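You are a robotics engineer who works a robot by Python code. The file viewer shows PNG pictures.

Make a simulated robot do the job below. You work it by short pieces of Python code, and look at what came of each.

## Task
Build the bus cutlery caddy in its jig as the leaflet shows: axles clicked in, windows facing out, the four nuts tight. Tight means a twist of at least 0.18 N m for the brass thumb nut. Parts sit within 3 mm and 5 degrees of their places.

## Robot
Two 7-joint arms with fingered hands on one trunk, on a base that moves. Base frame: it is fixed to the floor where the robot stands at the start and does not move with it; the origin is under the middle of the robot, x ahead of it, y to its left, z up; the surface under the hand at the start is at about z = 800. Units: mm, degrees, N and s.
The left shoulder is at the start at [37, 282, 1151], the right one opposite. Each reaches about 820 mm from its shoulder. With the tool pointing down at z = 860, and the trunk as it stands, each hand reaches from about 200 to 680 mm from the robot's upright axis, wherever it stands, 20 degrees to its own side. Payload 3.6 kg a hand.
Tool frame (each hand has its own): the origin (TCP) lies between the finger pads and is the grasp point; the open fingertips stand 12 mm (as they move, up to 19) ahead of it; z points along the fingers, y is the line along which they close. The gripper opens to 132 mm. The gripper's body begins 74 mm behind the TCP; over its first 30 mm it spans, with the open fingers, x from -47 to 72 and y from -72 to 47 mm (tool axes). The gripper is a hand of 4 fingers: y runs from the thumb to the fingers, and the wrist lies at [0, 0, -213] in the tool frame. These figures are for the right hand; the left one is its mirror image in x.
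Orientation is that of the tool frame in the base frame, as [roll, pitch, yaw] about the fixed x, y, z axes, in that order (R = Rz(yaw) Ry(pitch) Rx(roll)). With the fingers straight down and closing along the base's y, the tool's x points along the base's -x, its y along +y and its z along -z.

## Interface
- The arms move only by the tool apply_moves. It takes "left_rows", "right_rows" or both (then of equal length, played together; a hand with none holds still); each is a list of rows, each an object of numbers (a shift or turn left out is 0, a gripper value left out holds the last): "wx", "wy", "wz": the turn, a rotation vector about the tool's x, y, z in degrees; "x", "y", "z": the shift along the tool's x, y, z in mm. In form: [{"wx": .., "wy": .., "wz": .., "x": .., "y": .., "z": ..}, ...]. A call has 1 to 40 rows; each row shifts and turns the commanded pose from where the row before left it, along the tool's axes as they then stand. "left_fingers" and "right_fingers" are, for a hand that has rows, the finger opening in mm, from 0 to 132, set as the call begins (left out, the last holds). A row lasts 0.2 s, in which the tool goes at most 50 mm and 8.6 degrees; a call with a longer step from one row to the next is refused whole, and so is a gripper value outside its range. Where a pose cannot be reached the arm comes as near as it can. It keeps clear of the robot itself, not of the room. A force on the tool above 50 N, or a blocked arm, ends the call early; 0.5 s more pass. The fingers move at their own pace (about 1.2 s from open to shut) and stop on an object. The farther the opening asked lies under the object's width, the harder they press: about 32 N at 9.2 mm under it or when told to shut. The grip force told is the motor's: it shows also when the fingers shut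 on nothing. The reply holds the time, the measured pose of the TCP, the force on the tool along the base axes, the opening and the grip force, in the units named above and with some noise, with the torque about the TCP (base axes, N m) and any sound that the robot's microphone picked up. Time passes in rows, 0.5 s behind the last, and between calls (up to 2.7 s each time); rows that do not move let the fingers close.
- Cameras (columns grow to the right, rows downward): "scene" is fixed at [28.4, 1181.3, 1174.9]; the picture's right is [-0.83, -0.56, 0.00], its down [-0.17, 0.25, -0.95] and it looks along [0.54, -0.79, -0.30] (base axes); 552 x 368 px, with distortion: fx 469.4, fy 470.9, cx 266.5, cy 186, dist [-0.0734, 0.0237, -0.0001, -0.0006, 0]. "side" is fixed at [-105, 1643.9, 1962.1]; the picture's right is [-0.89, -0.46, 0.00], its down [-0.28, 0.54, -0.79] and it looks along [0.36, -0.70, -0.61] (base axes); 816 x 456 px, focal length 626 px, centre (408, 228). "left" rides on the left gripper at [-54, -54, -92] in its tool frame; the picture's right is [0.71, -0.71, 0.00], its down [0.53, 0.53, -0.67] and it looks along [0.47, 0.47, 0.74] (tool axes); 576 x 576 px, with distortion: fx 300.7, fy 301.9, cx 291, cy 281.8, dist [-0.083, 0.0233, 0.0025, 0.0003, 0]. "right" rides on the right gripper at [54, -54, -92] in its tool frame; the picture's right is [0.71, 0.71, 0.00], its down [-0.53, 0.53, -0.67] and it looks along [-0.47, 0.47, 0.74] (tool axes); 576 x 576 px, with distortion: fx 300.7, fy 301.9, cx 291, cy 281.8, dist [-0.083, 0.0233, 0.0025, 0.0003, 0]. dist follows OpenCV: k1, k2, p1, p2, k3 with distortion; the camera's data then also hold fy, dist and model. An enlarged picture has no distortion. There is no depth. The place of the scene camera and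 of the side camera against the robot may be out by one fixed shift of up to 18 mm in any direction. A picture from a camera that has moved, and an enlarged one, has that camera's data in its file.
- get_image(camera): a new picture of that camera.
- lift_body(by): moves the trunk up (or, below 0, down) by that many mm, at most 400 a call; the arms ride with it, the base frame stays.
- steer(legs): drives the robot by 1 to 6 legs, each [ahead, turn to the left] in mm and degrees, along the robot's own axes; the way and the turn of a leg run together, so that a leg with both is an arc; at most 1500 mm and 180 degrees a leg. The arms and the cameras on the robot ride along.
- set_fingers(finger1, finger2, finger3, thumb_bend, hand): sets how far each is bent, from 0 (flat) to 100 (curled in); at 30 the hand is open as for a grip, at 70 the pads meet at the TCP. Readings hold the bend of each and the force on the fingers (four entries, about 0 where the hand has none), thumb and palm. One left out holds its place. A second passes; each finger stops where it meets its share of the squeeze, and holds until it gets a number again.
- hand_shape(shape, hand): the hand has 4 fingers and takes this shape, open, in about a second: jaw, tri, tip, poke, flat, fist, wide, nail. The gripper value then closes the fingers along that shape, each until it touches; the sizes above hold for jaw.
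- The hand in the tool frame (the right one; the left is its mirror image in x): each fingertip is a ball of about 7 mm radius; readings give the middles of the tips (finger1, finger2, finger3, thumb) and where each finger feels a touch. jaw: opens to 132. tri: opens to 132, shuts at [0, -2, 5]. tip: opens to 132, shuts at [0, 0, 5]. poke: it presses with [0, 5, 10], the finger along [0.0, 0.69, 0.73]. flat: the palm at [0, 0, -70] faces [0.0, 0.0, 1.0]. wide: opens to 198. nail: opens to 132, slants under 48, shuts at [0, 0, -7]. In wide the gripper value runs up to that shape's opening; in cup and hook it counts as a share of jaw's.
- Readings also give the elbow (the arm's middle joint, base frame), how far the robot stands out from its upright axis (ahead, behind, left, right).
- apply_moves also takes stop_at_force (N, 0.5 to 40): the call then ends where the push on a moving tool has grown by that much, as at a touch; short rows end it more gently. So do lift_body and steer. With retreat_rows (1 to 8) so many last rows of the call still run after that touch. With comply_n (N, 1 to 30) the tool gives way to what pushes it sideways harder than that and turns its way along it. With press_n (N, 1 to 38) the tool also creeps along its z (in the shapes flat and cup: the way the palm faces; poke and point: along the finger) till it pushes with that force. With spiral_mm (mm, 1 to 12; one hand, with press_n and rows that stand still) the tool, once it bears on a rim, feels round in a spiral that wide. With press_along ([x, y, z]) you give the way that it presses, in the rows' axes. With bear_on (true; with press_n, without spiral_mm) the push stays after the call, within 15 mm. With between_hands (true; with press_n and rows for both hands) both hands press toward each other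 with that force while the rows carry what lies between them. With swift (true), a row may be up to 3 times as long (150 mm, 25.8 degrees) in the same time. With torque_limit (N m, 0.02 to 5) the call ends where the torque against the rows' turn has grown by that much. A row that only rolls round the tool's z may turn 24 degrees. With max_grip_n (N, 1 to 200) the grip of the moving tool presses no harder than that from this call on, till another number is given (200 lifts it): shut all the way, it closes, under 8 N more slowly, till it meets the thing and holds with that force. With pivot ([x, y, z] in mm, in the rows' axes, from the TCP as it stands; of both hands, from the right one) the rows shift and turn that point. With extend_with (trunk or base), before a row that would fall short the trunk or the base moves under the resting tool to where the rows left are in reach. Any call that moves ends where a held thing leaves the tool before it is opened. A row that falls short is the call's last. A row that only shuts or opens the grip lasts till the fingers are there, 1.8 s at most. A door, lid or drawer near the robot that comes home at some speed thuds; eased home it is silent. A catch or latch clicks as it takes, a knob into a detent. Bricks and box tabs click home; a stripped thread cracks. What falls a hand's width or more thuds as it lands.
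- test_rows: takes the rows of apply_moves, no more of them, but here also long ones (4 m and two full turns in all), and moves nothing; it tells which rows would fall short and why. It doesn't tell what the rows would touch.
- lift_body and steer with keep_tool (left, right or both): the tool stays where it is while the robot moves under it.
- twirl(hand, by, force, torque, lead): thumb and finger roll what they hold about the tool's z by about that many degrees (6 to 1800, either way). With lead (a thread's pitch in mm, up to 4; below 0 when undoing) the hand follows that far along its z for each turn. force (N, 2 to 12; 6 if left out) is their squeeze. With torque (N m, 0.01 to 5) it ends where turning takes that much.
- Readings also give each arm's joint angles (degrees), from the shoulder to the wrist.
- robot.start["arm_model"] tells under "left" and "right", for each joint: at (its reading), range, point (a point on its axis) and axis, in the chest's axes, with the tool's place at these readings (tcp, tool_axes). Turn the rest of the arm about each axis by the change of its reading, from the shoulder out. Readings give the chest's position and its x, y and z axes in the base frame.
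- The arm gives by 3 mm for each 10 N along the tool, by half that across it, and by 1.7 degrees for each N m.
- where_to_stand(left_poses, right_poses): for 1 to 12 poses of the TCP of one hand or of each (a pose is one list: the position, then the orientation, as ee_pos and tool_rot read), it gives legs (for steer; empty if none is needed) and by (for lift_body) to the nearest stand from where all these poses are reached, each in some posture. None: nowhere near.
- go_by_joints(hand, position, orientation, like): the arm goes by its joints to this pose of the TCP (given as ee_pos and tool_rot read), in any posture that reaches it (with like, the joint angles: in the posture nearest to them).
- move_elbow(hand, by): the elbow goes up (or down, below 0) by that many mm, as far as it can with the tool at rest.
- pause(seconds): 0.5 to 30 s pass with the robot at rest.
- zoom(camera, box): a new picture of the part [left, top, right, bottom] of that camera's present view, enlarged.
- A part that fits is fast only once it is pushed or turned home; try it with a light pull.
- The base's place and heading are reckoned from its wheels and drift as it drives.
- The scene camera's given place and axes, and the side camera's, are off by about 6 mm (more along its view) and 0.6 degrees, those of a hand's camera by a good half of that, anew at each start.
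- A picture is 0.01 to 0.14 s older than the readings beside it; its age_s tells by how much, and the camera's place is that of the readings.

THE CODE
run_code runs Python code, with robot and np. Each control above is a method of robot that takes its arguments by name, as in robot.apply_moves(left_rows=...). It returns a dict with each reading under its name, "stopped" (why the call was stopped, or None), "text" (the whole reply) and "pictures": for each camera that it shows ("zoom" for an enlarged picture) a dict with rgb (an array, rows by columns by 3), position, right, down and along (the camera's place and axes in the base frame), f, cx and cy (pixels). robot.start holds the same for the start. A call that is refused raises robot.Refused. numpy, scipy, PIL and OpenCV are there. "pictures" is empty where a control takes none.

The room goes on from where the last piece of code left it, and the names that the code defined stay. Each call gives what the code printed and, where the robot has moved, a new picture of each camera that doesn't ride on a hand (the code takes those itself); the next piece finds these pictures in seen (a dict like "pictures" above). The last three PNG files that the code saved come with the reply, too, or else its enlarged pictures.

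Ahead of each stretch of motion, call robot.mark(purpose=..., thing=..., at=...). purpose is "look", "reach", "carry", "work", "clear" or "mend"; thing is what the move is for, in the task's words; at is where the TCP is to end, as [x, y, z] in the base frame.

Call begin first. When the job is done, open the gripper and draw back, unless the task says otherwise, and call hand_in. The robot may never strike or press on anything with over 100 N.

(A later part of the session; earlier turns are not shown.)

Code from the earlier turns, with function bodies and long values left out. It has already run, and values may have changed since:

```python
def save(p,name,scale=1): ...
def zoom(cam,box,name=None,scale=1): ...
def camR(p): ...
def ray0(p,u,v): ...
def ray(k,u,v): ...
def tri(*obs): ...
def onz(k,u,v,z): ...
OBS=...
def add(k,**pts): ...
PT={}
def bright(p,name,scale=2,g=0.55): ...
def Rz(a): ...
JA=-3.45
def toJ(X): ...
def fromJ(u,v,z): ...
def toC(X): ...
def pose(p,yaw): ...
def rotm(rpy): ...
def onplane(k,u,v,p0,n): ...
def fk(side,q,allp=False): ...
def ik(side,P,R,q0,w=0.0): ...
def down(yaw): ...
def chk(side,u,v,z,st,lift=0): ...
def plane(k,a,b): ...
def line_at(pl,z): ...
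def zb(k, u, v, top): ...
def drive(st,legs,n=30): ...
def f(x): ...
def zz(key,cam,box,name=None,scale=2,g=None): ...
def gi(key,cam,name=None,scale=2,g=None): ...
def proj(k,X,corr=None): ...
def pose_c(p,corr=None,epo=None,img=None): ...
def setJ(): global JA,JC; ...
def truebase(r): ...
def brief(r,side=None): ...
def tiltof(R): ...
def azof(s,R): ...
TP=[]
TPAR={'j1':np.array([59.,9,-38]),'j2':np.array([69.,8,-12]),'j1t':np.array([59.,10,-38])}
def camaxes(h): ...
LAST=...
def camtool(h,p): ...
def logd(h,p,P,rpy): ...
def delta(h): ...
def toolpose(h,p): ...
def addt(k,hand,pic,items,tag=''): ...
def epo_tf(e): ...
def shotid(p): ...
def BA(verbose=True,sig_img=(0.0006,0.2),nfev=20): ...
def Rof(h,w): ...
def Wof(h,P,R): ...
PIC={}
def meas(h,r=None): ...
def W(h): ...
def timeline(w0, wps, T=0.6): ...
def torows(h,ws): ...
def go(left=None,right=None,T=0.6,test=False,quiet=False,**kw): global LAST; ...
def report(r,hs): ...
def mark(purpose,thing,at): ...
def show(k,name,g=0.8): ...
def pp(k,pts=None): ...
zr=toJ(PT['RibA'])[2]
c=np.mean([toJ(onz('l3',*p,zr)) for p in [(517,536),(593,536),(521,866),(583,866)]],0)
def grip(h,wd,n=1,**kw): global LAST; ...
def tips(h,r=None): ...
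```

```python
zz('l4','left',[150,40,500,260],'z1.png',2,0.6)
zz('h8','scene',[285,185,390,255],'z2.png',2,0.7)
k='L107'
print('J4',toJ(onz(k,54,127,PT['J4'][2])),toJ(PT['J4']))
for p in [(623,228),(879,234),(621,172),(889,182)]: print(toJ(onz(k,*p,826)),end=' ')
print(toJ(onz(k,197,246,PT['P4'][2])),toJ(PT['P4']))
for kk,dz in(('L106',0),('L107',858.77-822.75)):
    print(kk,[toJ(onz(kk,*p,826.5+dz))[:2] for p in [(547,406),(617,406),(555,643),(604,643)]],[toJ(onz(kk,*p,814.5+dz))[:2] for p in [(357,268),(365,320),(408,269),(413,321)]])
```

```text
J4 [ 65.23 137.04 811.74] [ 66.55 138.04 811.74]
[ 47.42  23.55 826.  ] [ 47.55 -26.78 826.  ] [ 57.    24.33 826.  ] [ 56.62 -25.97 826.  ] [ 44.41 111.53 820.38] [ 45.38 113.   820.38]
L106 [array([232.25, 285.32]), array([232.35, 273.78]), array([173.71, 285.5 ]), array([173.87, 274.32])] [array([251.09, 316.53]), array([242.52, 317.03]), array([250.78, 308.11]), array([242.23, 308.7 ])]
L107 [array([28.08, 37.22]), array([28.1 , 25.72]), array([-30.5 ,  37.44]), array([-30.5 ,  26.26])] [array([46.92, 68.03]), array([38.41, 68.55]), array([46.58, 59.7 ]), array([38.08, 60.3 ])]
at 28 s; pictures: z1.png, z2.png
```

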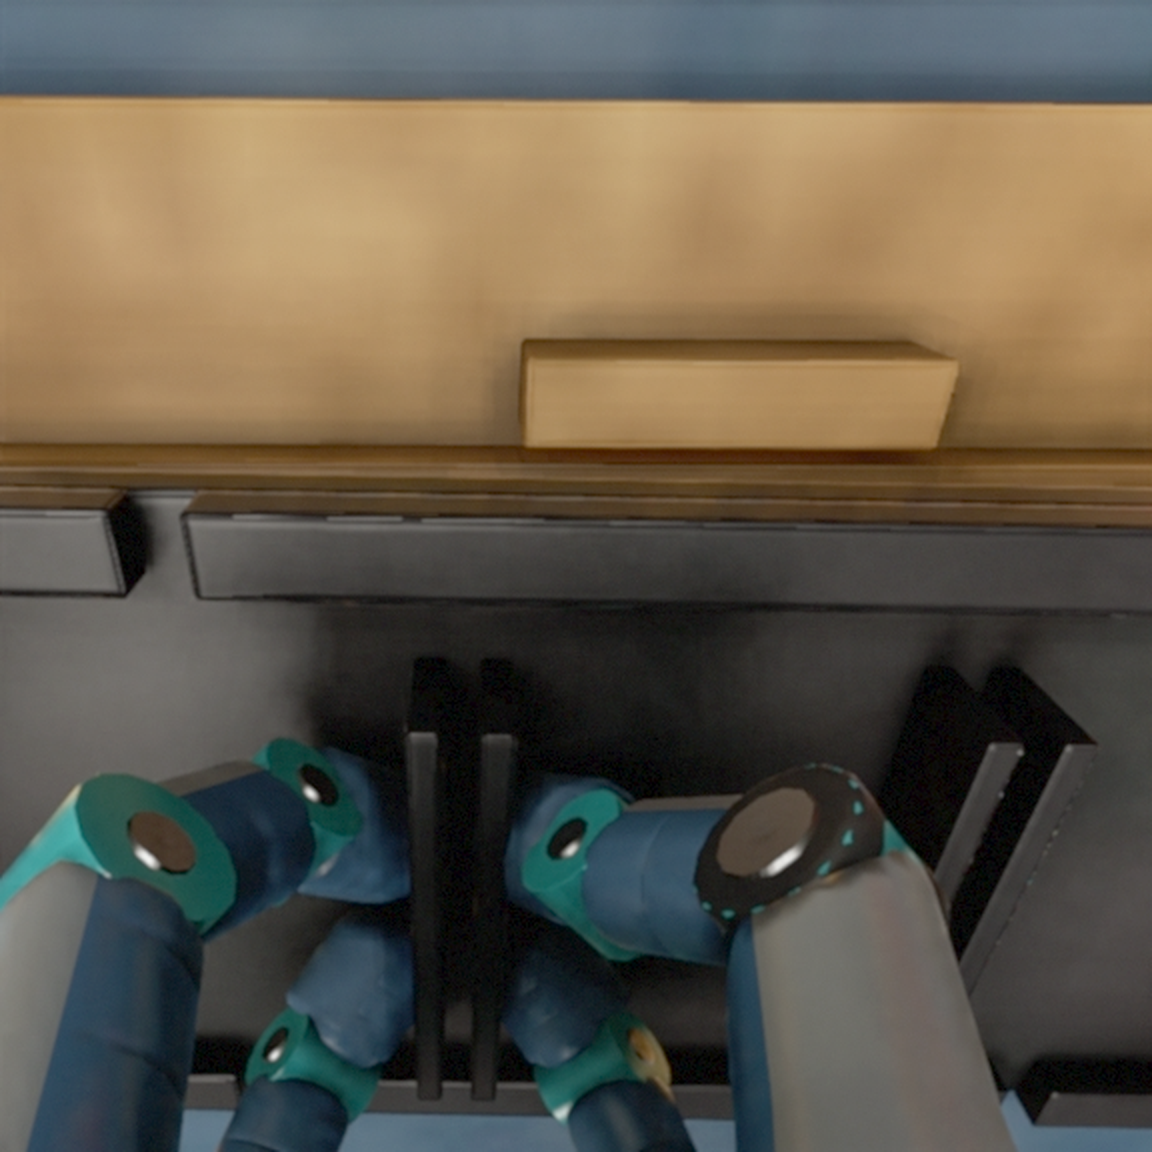

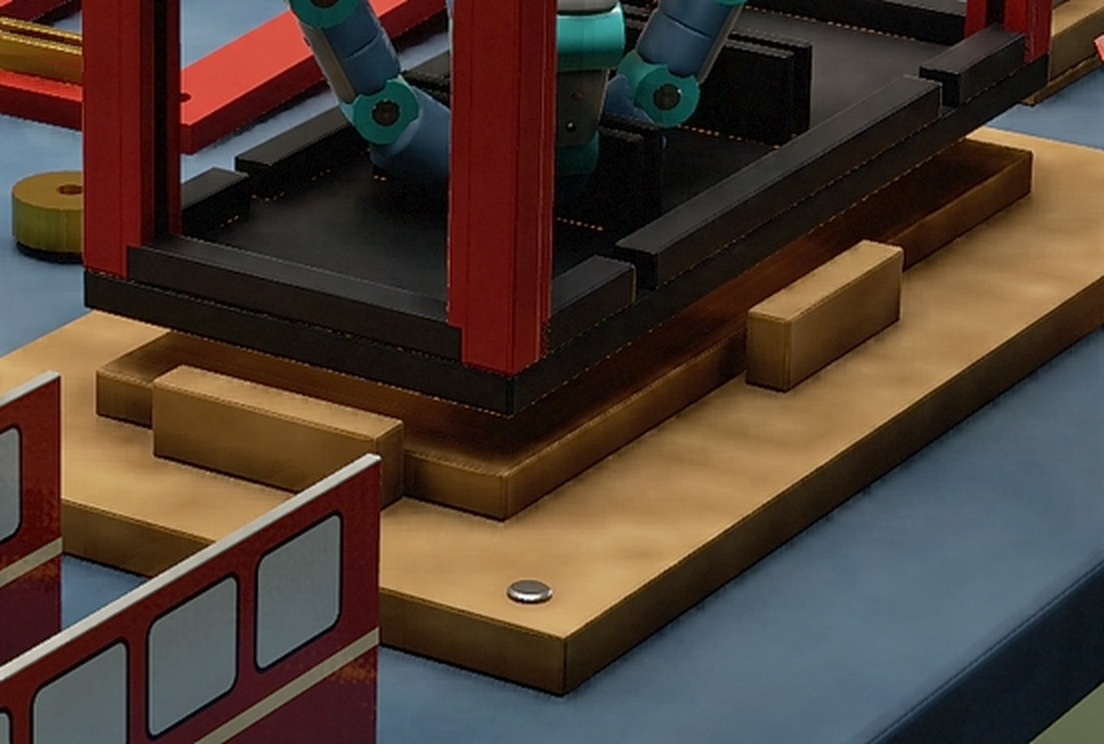

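```python
def J(k,u,v,z): return toJ(onz(k,u,v,z))
zl=814.5+36
print('rail in',J('l4',200,598,zl),J('l4',1150,611,zl),'rail out',J('l4',190,513,zl),J('l4',1150,526,zl))
print('jig edge',J('l4',2,96,810.6),J('l4',1150,103,810.6),'plat',J('l4',2,446,820.4),J('l4',1150,450,820.4))
print('cleat',[J('l4',*p,826)[:2] for p in[(525,448),(938,448),(524,358),(958,361)]])
print('ribs',[J('l4',*p,862.5)[:2] for p in[(408,737),(517,738),(991,747),(1096,746)]])
for z in(834.5,835.3,836): print(z,[J('h8',*p,z)[:2] for p in[(513,415),(86,306),(1046,92)]])
print('plat scene',[J('h8',*p,820.4)[:2] for p in[(505,478),(98,372),(1031,151)]])
print('cleat scene',[J('h8',*p,826)[:2] for p in[(748,313),(786,320),(902,248),(863,241),(154,379),(181,366),(379,434),(403,423)]])
```

```text
rail in [ 37.95  59.95 850.5 ] [ 36.82 -44.52 850.5 ] rail out [ 46.51  59.39 850.5 ] [ 45.55 -40.14 850.5 ]
jig edge [ 78.9   82.82 810.6 ] [ 78.82 -45.95 810.6 ] plat [ 46.3   89.86 820.4 ] [ 46.3  -56.72 820.4 ]
cleat [array([47.44, 23.66]), array([ 47.6 , -26.89]), array([56.65, 24.22]), array([ 56.53, -26.11])]
ribs [array([27.66, 37.16]), array([27.57, 25.51]), array([ 26.62, -25.66]), array([ 26.76, -36.96])]
834.5 [array([-49.47, 116.81]), array([ 46.12, 115.71]), array([ -47.96, -113.22])]
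835.3 [array([-50.47, 118.55]), array([ 44.9 , 117.45]), array([ -48.96, -110.93])]
836 [array([-51.34, 120.07]), array([ 43.83, 118.97]), array([ -49.83, -108.93])]
plat scene [array([-46.47, 113.86]), array([ 44.81, 113.54]), array([ -45.28, -113.31])]
cleat scene [array([-49.09,  25.03]), array([-56.92,  24.21]), array([-56.86, -26.41]), array([-48.55, -25.66]), array([ 25.84, 122.07]), array([ 25.46, 113.42]), array([-23.62, 120.85]), array([-24.38, 113.64])]
at 28 s; pictures: none, as the robot has not moved
```

```python
w=W('left'); t=(w[0]+1.0,w[1]-1.4)
r=go(left=[((*t,w[2]-4,0.44,-0.05,-0.15),12),((*t,840,0.44,-0.05,-0.15),20)],T=0.4,stop_at_force=6)
zz('h9','scene',[285,185,390,255],'z2.png',2,0.7);zz('l5','left',[150,40,500,260],'z1.png',2,0.6);
```

```text
t 29.7 stopped stopped in row 8 (left hand): the force on the tool changed by as much as was asked; the commanded pose now lies on the row's line, as far along as the tool got
left W[  1.25  29.91 845.03  -0.    -0.14  -0.3 ] err[ 1.37 -0.36  5.03 -0.44 -0.09 -0.15] F[-0.13  0.39 -1.6 ] M[0.12 0.09 0.  ] w 18.9 g 32.0 q[  85    8  -85  100 -101   81   52]
left joints allow a turn about the tool's z of: [220.0, -130.0]
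stopped in row 8 (left hand): the force on the tool changed by as much as was asked; the commanded pose now lies on the row's line, as far along as the tool got
at 30 s; pictures: scene, side, z2.png, z1.png
```

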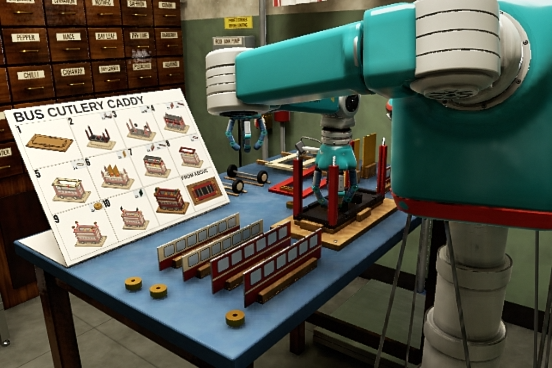

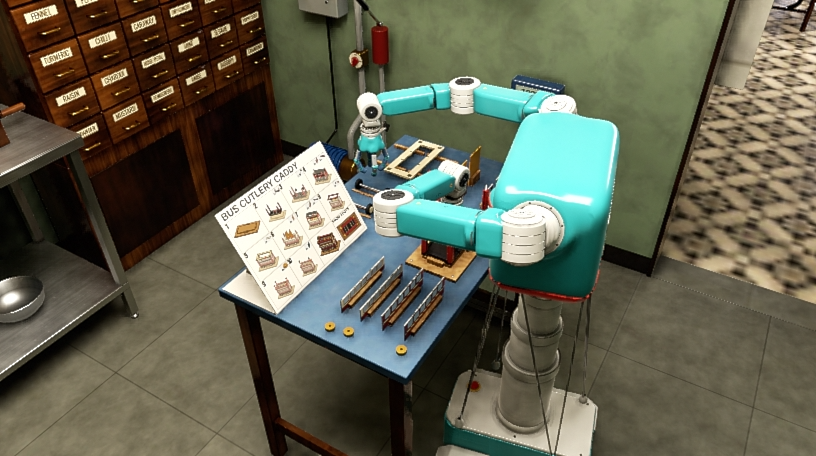

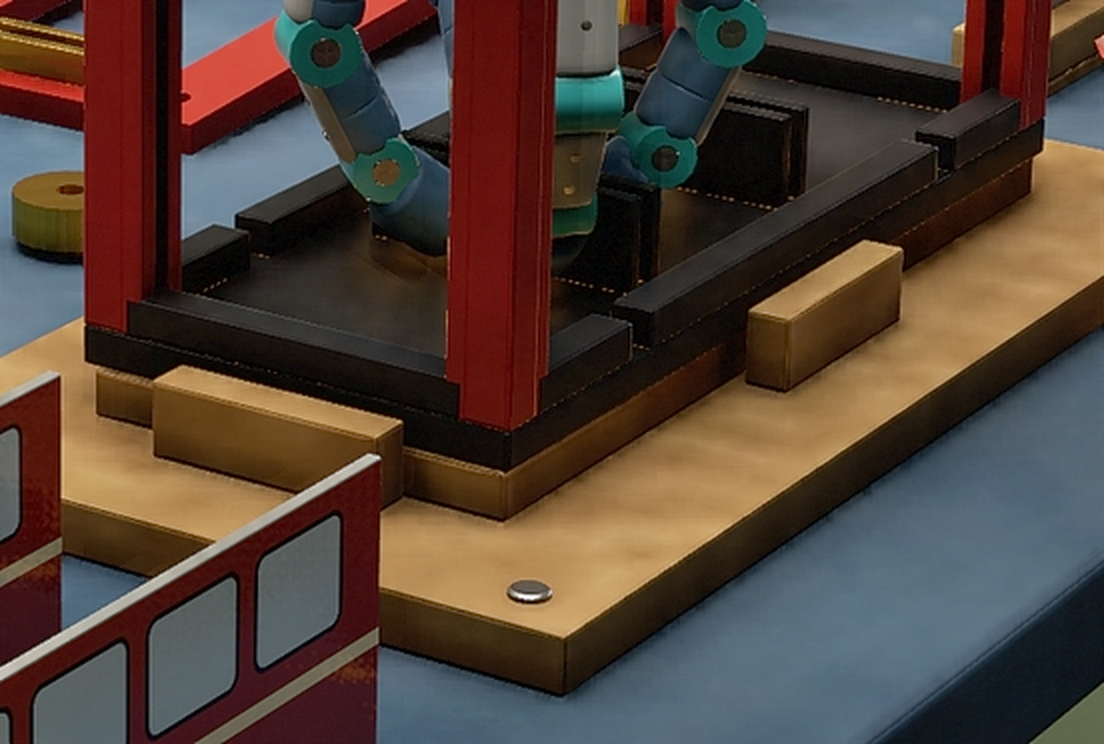

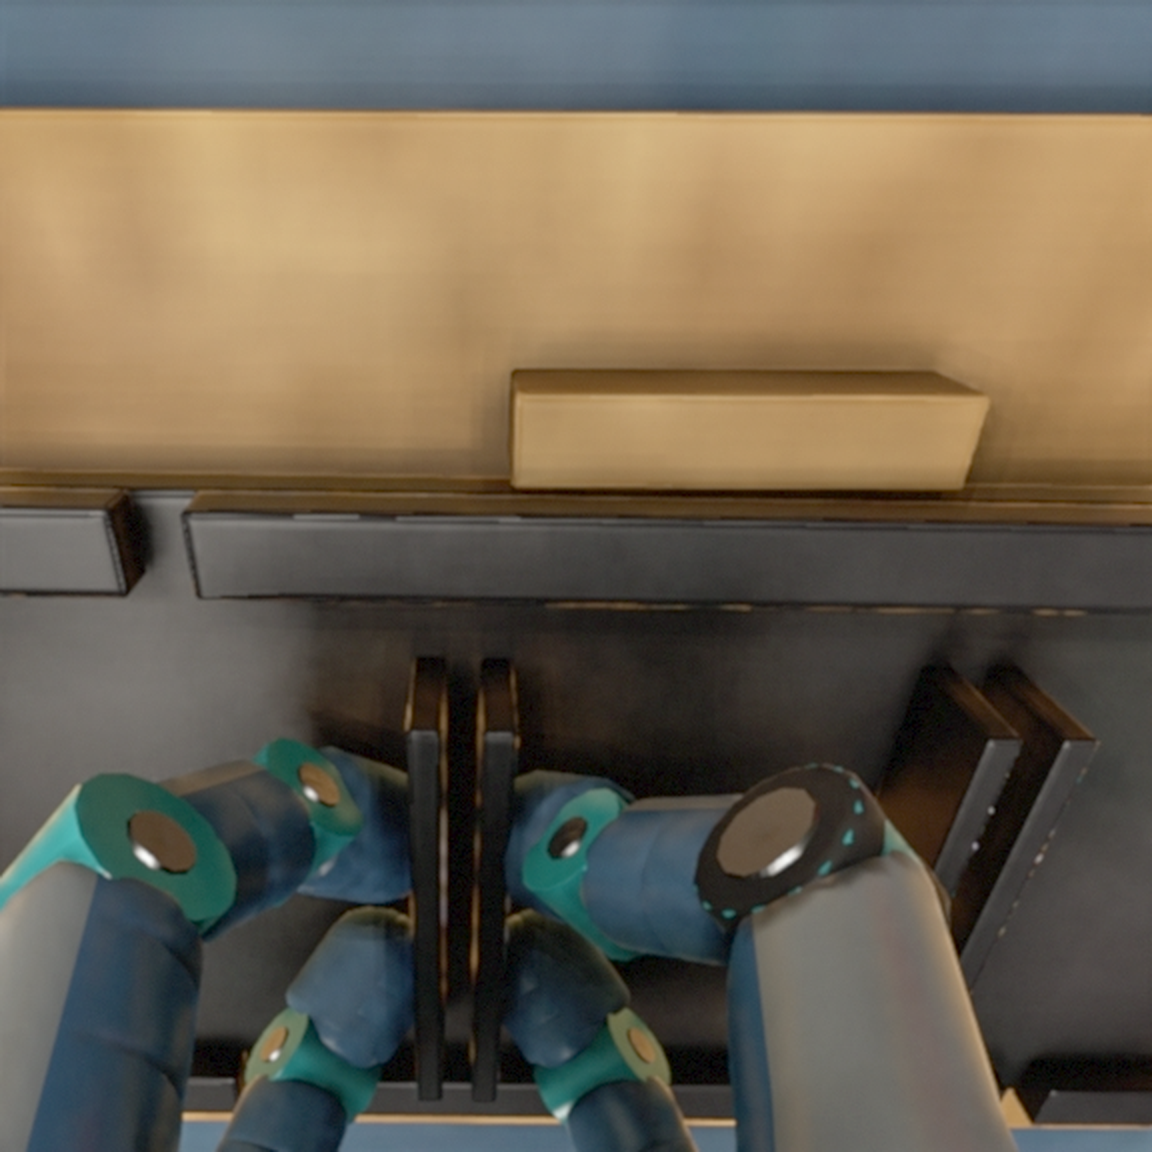

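```python
mark('clear','chassis',(-5,299,895))
w=W('left')
r=go(left=[((w[0],w[1],w[2]+3,0),10),((1,31,985,0),150),((-5,230,985,0),200),((-5,299,895,0),160)],left_fingers=34)
zz('h10','scene',[275,125,405,255],'z2.png',2,0.7)
show(PIC['left'],'z1.png',0.7); pp(PIC['left'])
```

```text
t 34.5 stopped None
left W[ -4.75 300.18 894.82   0.09   0.15   0.32] err[ 0.25  1.18 -0.18  0.09  0.15  0.32] F[-0.54  0.57 -0.4 ] M[-0.    0.03 -0.01] w 33.0 g 0.1 q[ 71  60 -73 131 -98  84  28]
left joints allow a turn about the tool's z of: [200.0, -140.0]
L109 {'J3': [998, 523], 'N4': [240, 548], 'B3': [954, 549], 'P3': [1101, 495], 'W2a': [977, 444], 'W2b': [181, 443], 'W3a': [1079, 136], 'W1b': [266, 618], 'W1a': [892, 620], 'W3b': [81, 133]}
at 34 s; pictures: scene, side, z2.png, z1.png
```

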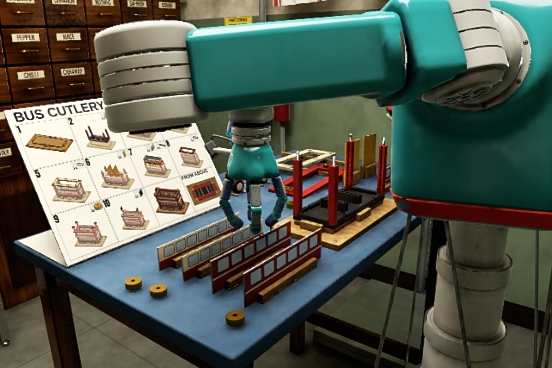

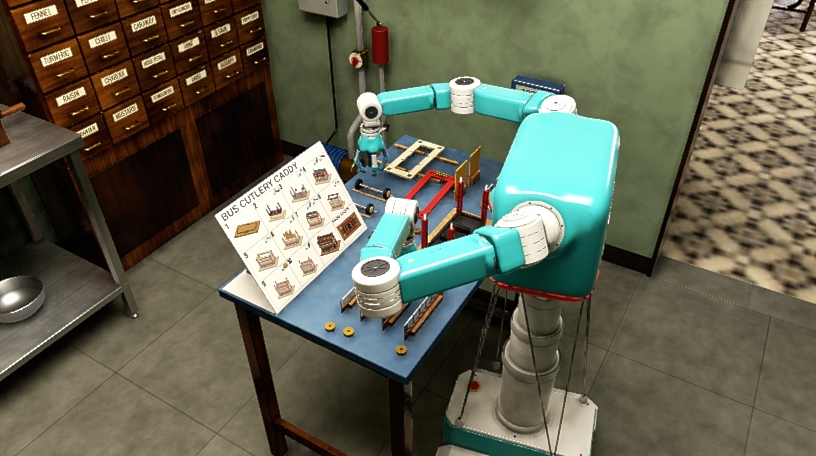

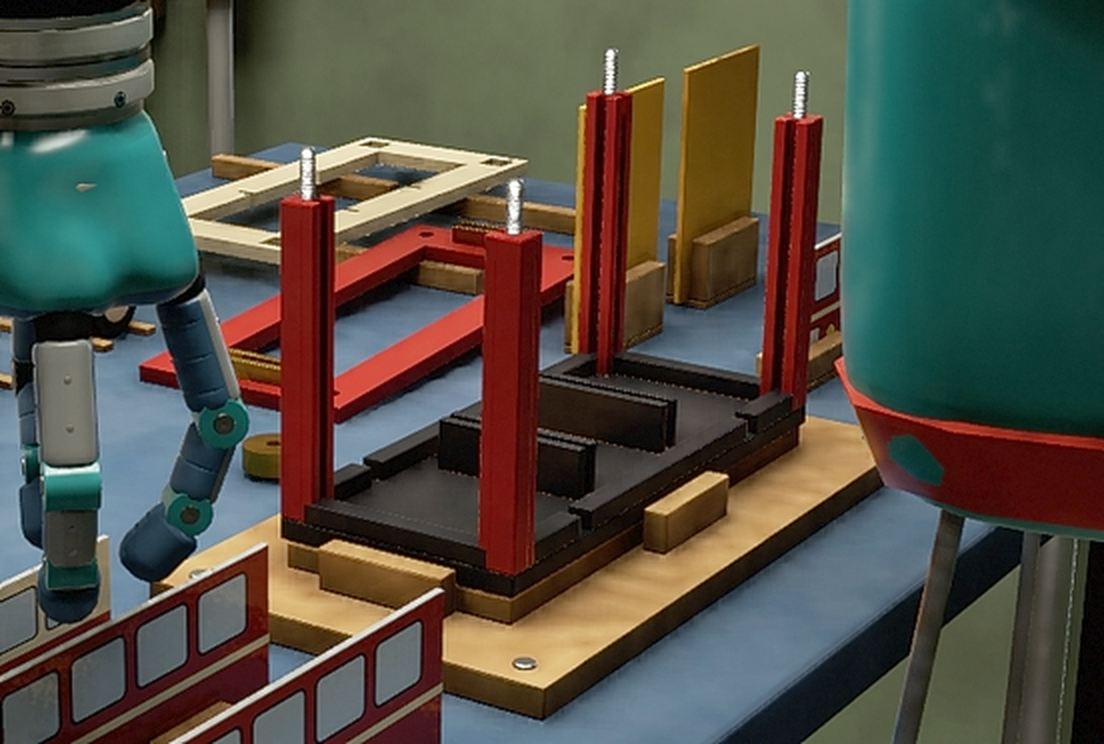

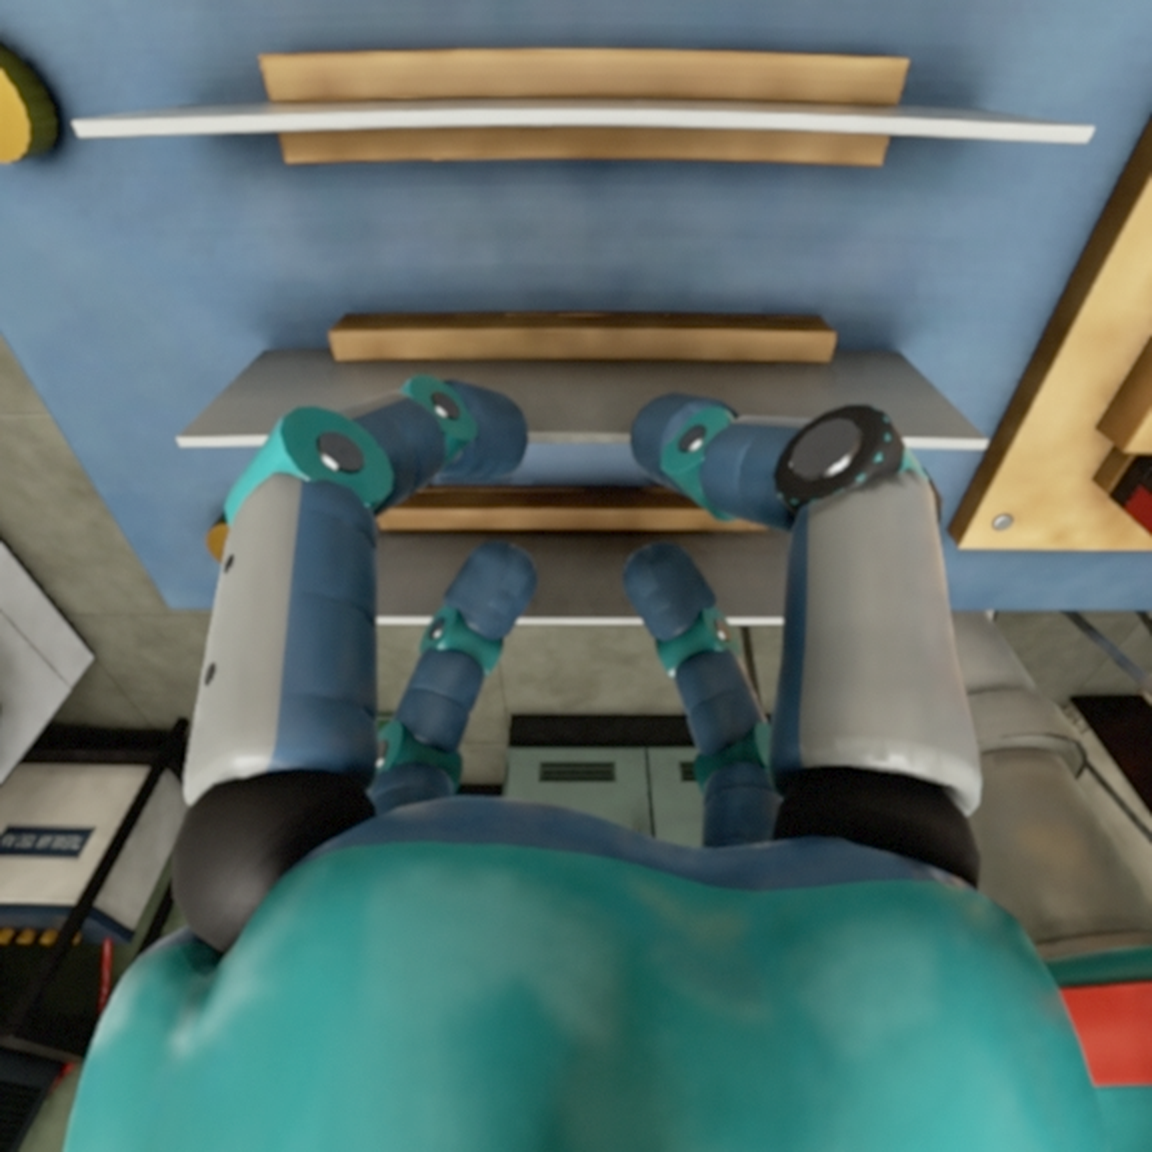

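```python
add('L109',J3=(1002,522),B3=(958,549)); add('L107',J4=(54,127))
mark('reach','axle',(355,-102,835))
r=robot.hand_shape(shape='tip',hand='right'); LAST=r; report(r,['right']); tips('right')
zz('r6','right',[140,100,430,330],'z1.png',2,0.7)
zz('h11','scene',[205,95,297,205],'z2.png',2,0.7);
```

```text
t 35.4 stopped None
right W[ 352.31 -100.39  900.92  269.91   -0.17   -0.2 ] err[ 0.31 -0.39  0.92 -0.09 -0.17 -0.2 ] F[-0.21  0.09  0.  ] M[-0.01 -0.02 -0.01] w 131.1 g 0.0 q[ 78  41 -69  57  86 -86 -92]
tips [[89.1, -0.6, -4.9], [-0.2, 70.6, 6.4], [-89.1, -0.3, -3.8], [-0.6, -71.8, 5.6]] forces [0.0, 0.0, 0.1, 0.0, 0.1, 0.0] bend [14.0, 31.0, 14.0, 31.0] {}
at 35 s; pictures: scene, side, z1.png, z2.png
```

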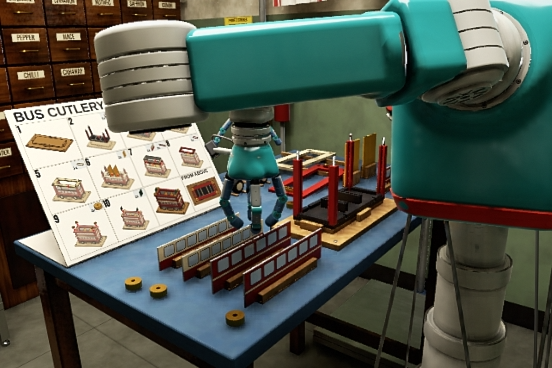

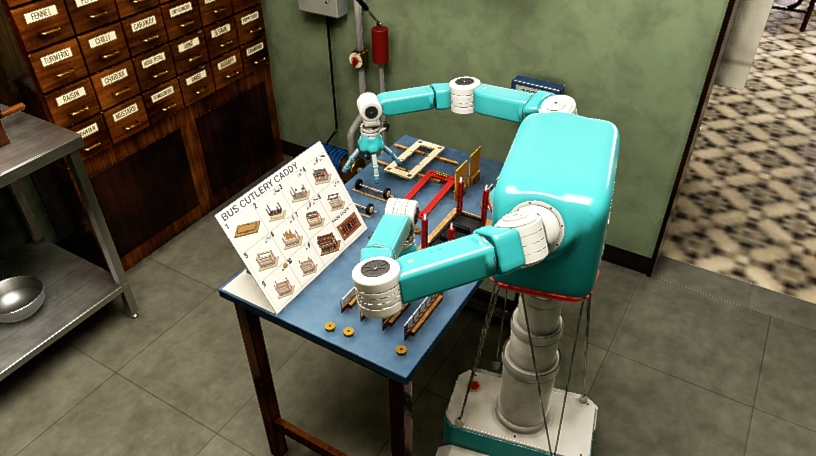

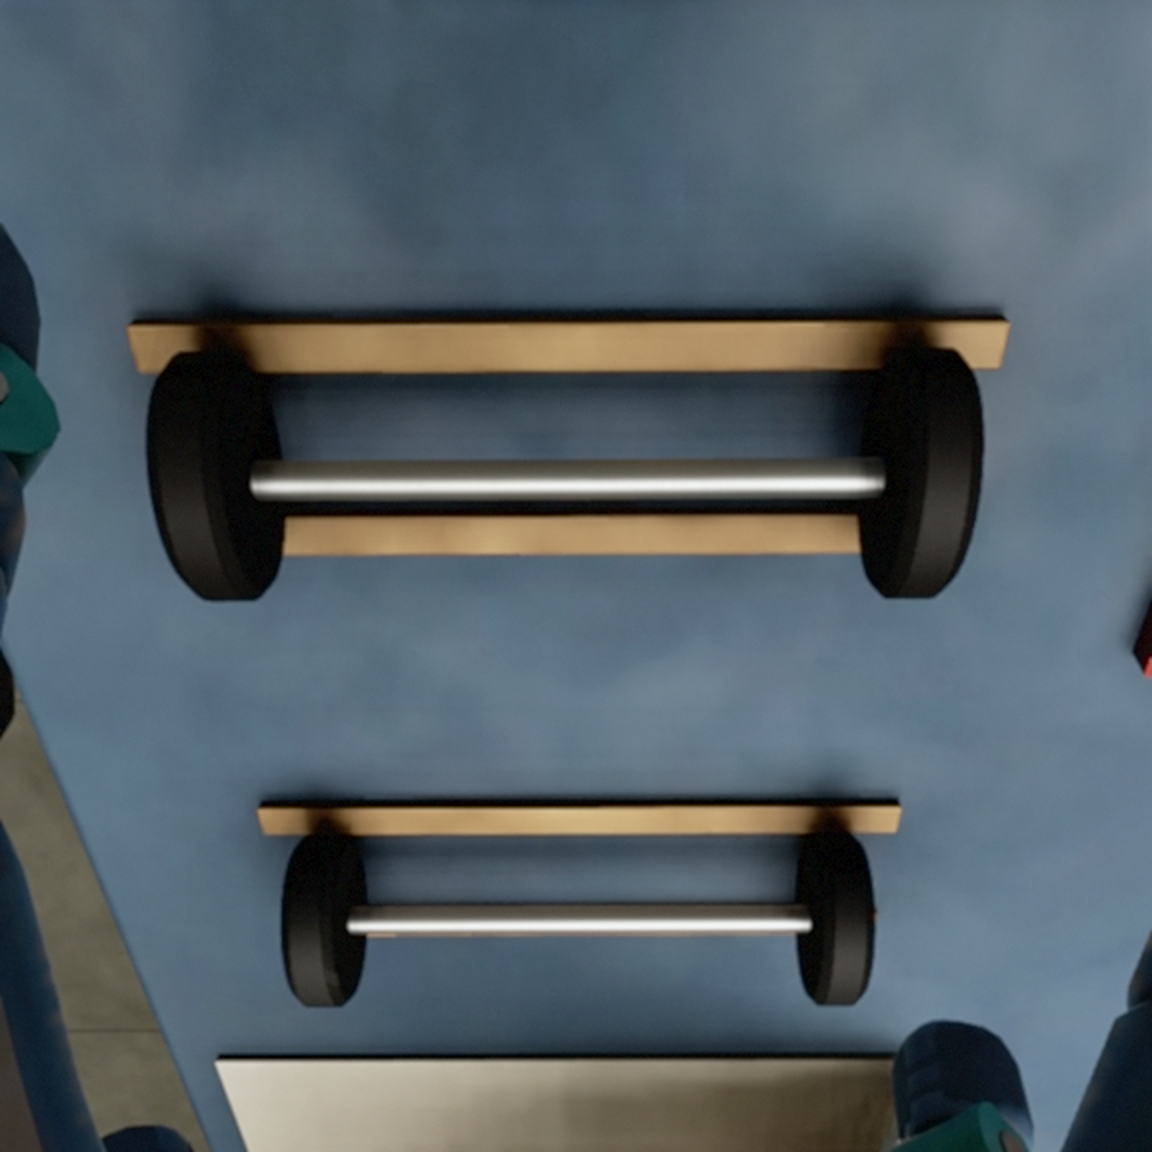

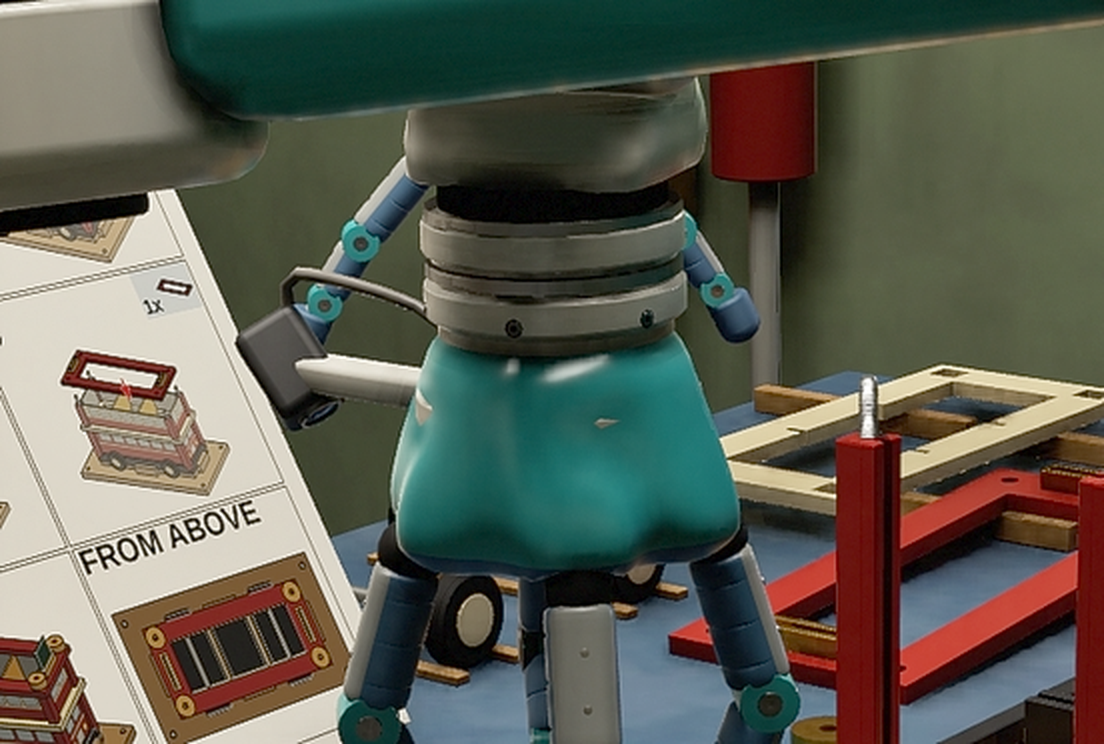

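```python
BA(verbose=False)
za=PT['Ax1'][2]; print(za)
for k,ps in(('r5',[(197,417),(942,414),(53,236),(1087,230)]),('r6',[(251,481),(886,477),(128,324),(1010,321),(348,921),(812,919)])):
    print(k,[J(k,*p,za if i not in(2,3) else 803)[:2] for i,p in enumerate(ps)])
# wheel outer faces: top of the tyre seen against the table
for p in[(205,599),(256,599),(887,597),(935,596),(178,352),(228,351),(910,348),(956,348)]:
    o,d=ray('r6',*p); o=toJ(o); d=Rz(-JA)@d; c=np.array([-101.6,za]); t=((c-o[1:])@d[1:])/(d[1:]@d[1:]); X=o+d*t; print(X,np.linalg.norm(X[1:]-c).round(1))
print('hub',toJ(tri(('d1',733,262),('s6',711,275))[0]))
zz('h12','side',[405,205,485,285],'z1.png',1.5,0.7);zz('h13','scene',[280,130,392,255],'z2.png',2,0.7);
```

```text
rms px 0.72 tool 1.41
   J4 s2 [3.41 0.81]
   P3 l1 [-3.   -0.36]
   ('j2', array([ 0., -1.,  0.])) h1 [-2.74  3.87]
   ('j2', array([0., 1., 0.])) r4 [4.18 4.9 ]
jig [453.53 323.64   0.  ] -3.7 base top z 810.31
817.9387102464078
r5 [array([ 405.94, -101.52]), array([ 305.15, -101.45]), array([ 424.78, -120.28]), array([ 286.08, -120.35])]
r6 [array([ 406.1 , -101.49]), array([ 305.4, -101.7]), array([ 424.86, -120.64]), array([ 286.26, -120.43]), array([406.2 ,  -1.26]), array([305.21,  -1.52])]
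[414.82 -85.66 827.08] 18.4
[406.54 -85.63 827.1 ] 18.4
[304.31 -85.58 827.13] 18.5
[296.56 -85.68 827.06] 18.3
[ 414.81 -119.36  811.97] 18.7
[ 407.17 -119.46  811.95] 18.8
[ 303.53 -119.42  811.96] 18.8
[ 296.56 -119.39  811.96] 18.8
hub [ 293.46 -100.38  818.33]
at 35 s; pictures: z1.png, z2.png
```

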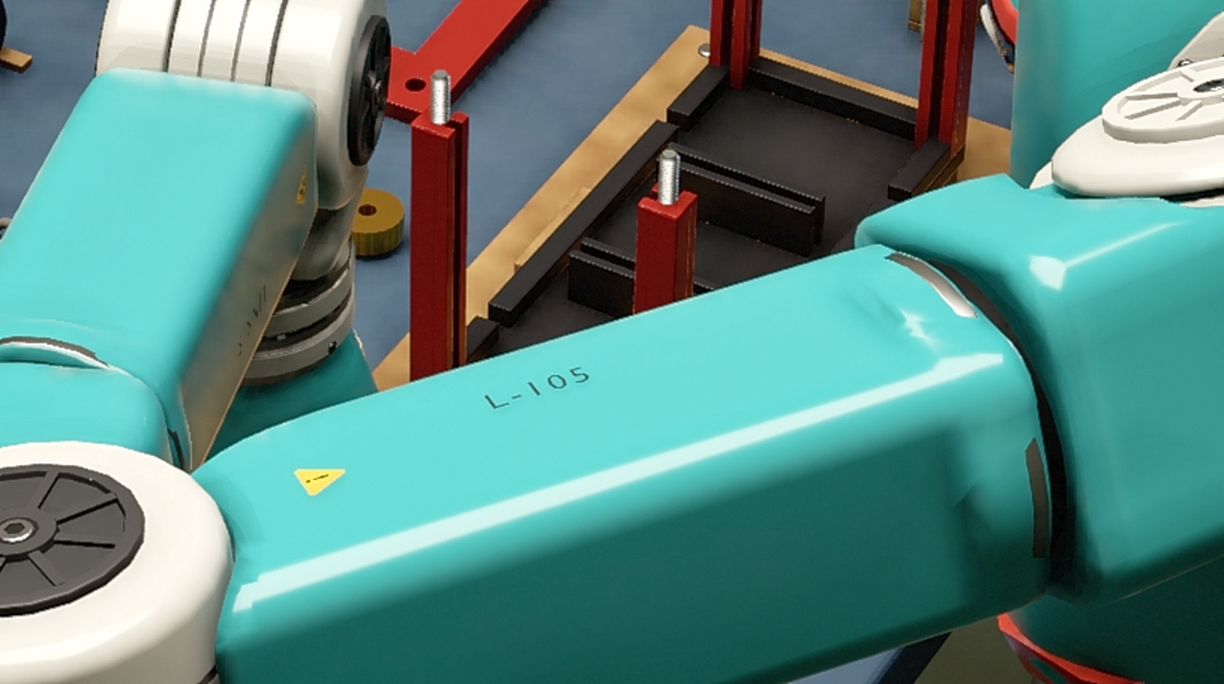

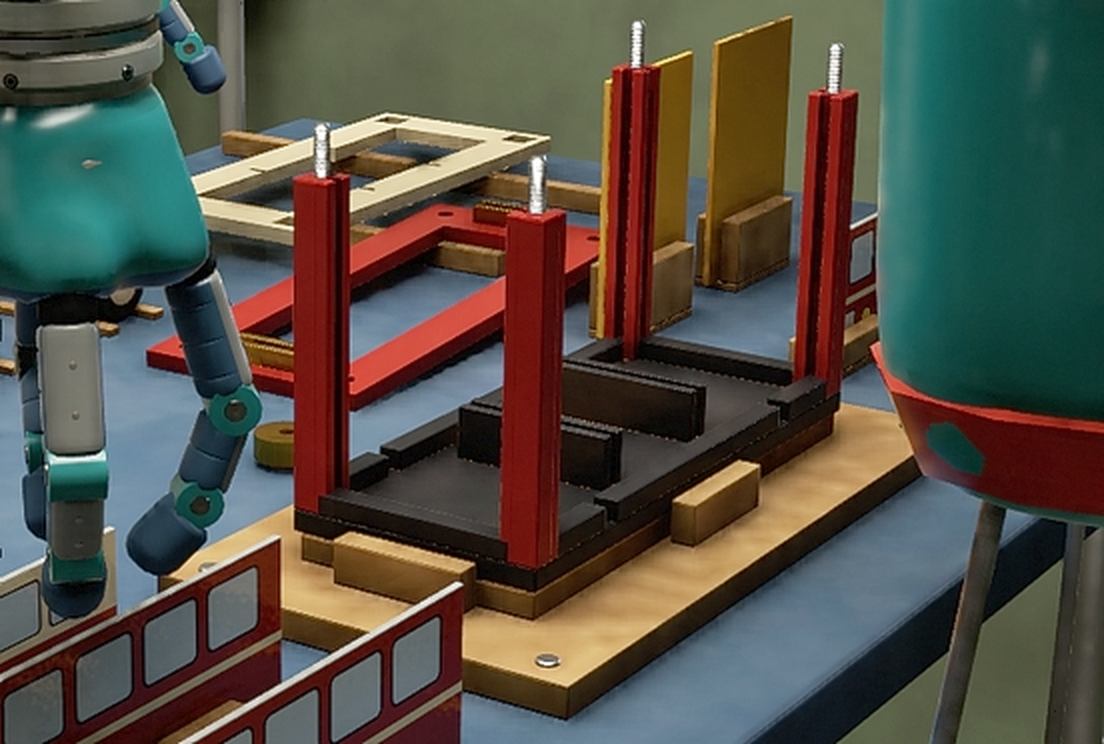

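```python
r=go(right=[((355.7,-101.6,853,315),100)],T=0.4); tips('right')
show(PIC['right'],'z1.png',0.7); zz('h14','side',[335,150,425,215],'z2.png',1.5,0.7);
```

```text
t 37.5 stopped None
right W[ 356.   -100.92  854.13  314.91   -0.05    0.08] err[ 0.3   0.68  1.13 -0.09 -0.05  0.08] F[-0.82  0.25 -0.1 ] M[ 0.   -0.02  0.02] w 132.1 g 0.1 q[  74   38  -70   52   84  -82 -139]
right joints allow a turn about the tool's z of: [310.0, -30.0]
tips [[93.1, 0.9, -5.8], [0.5, 71.8, 5.9], [-92.5, -0.2, -6.1], [-0.8, -73.8, 4.7]] forces [0.0, 0.0, 0.0, 0.1, 0.0, 0.0] bend [8.0, 30.0, 9.0, 30.0] {}
at 37 s; pictures: scene, side, z1.png, z2.png
```

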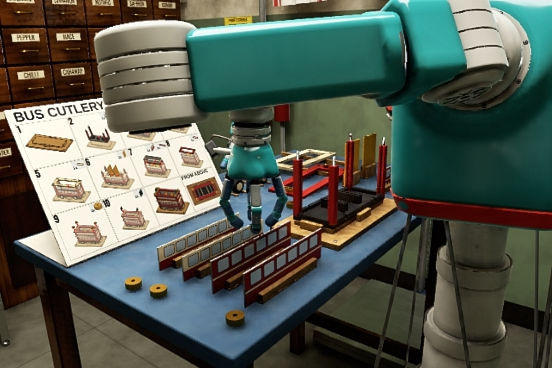

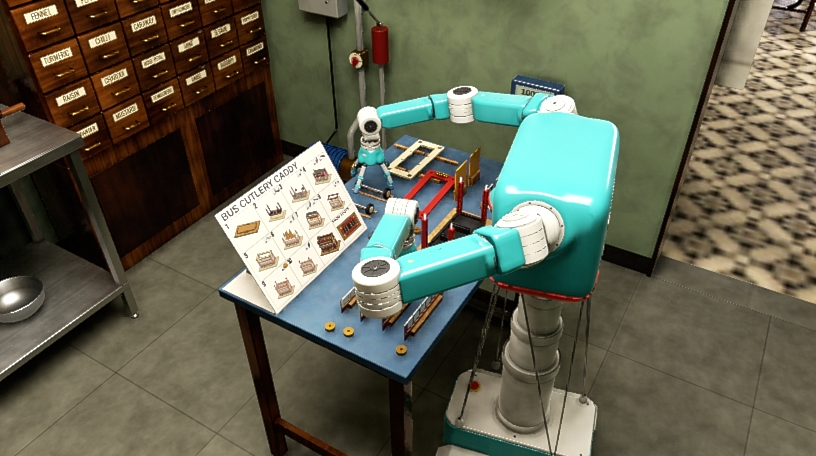

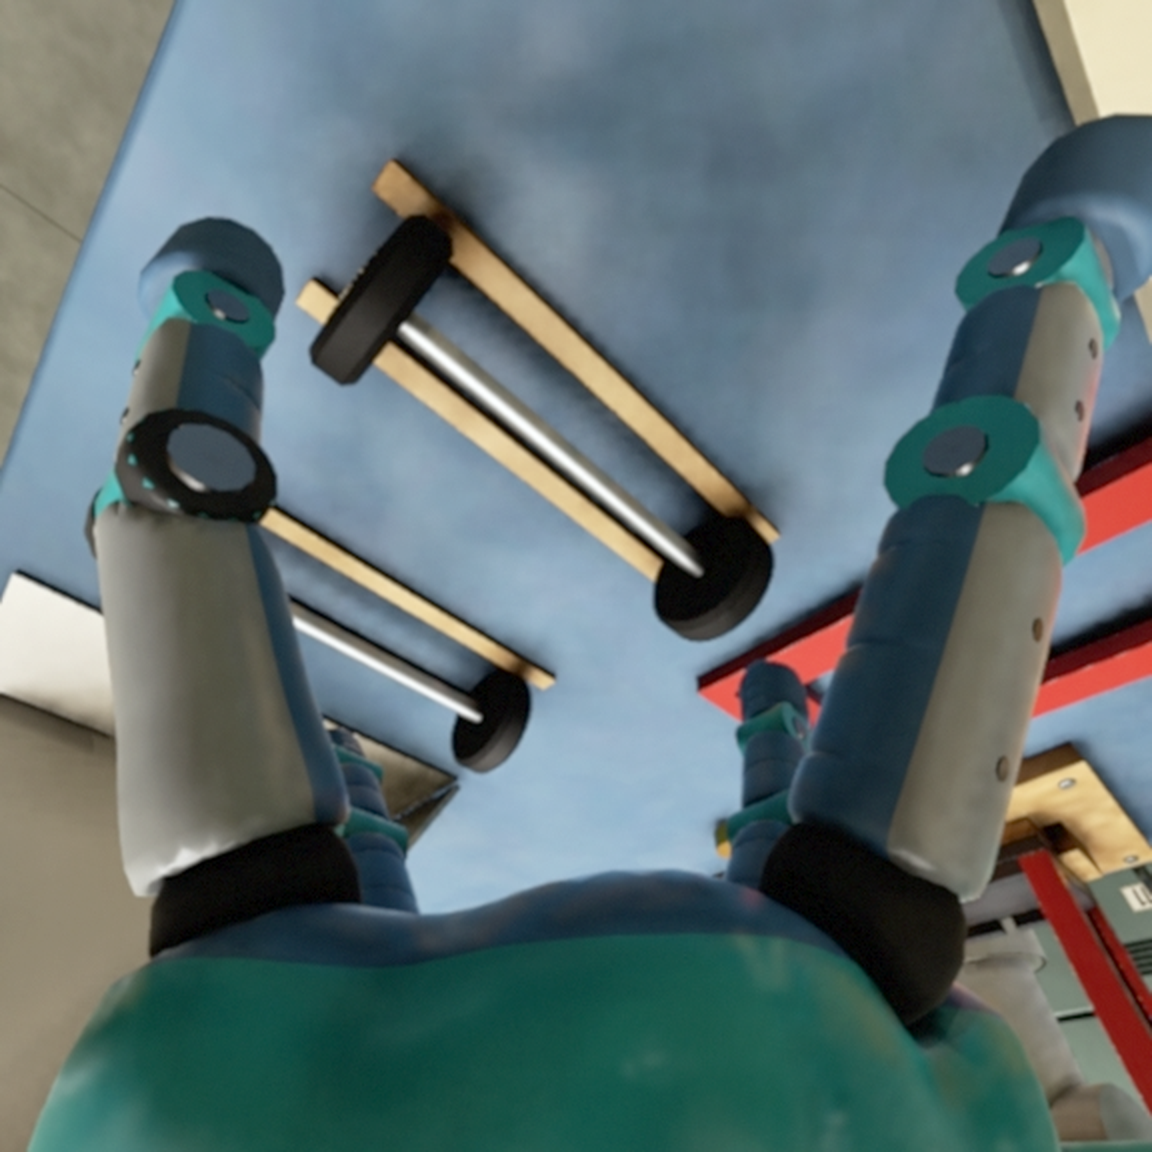

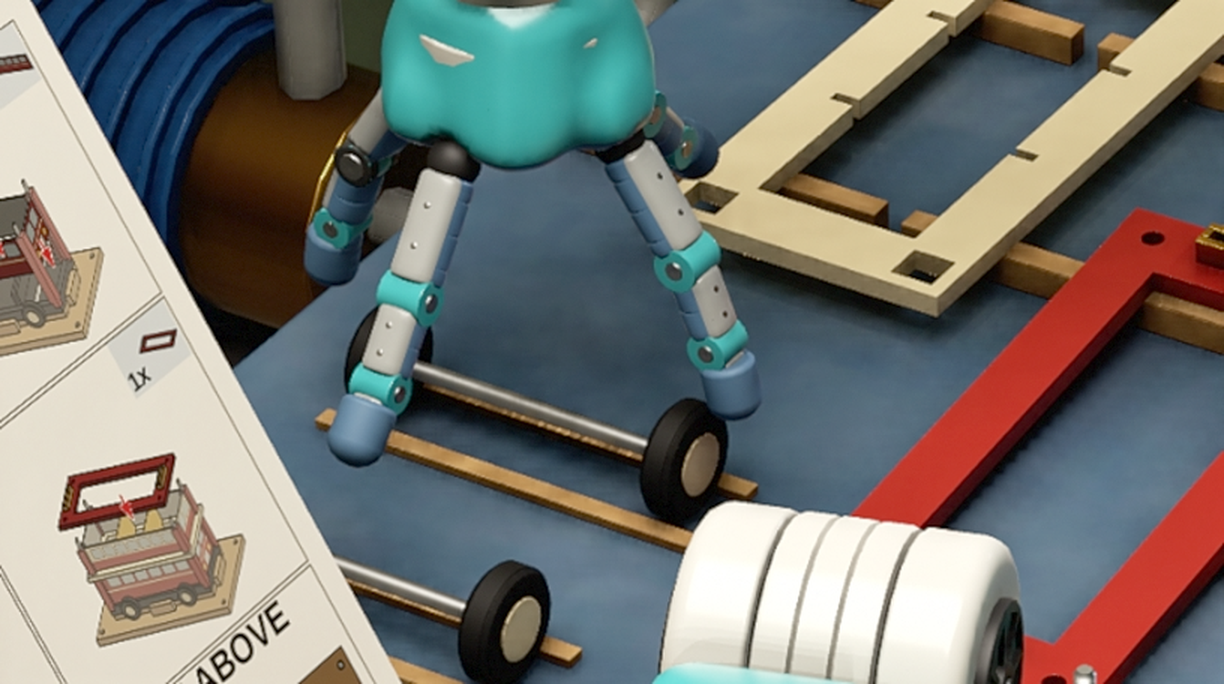

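```python
k=PIC['right']; print(J(k,702,571,818),J(k,482,718,818),J(k,393,160,803),J(k,779,537,803),J(k,1066,783,811.4),toJ(PT['J1']))
r=go(right=[((355.7,-101.6,835.5,315),40)],T=0.4)
if abs(r['right_contact_force'][2])<3 and max(r['right_finger forces'])<1:
    r=robot.set_fingers(finger1=0,finger3=0,finger2=50,thumb_bend=50,hand='right'); LAST=r; report(r,['right'])
tips('right')
show(PIC['right'],'z1.png',0.7); zz('h15','side',[335,160,425,215],'z2.png',1.5,0.7);
```

```text
[ 304.42 -100.19  818.  ] [303.74   1.71 818.  ] [ 425.76 -119.58  803.  ] [ 286.15 -118.71  803.  ] [  65.39 -136.99  811.4 ] [  66.3  -138.38  811.27]
t 38.8 stopped None
right W[ 355.31 -103.    835.53  314.75   -0.07    0.  ] err[-0.39 -1.4   0.03 -0.25 -0.07  0.  ] F[-0.11  0.09 -0.2 ] M[-0.01 -0.03  0.03] w 132.1 g 0.1 q[  73   36  -70   51   83  -81 -140]
right joints allow a turn about the tool's z of: [310.0, -30.0]
t 40.0 stopped None
right W[ 355.01 -102.66  836.75  314.74   -0.35    0.05] err[-0.69 -1.06  1.25 -0.26 -0.35  0.05] F[2.2  0.04 1.3 ] M[ 0.02 -0.14 -0.03] w 102.0 g 15.5 q[  73   36  -70   51   83  -80 -140]
tips [[98.9, 0.4, -12.3], [0.0, 70.0, 4.8], [-98.6, 0.0, -11.2], [0.7, -57.8, 9.0]] forces [0.0, 14.7, 0.1, 0.1, 16.0, 0.1] bend [0.0, 31.0, 0.0, 34.0] {'right_touch': [None, [-0.5, 65.9, 0.5], None, [0.1, -55.2, 5.0]]}
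at 40 s; pictures: scene, side, z1.png, z2.png
```

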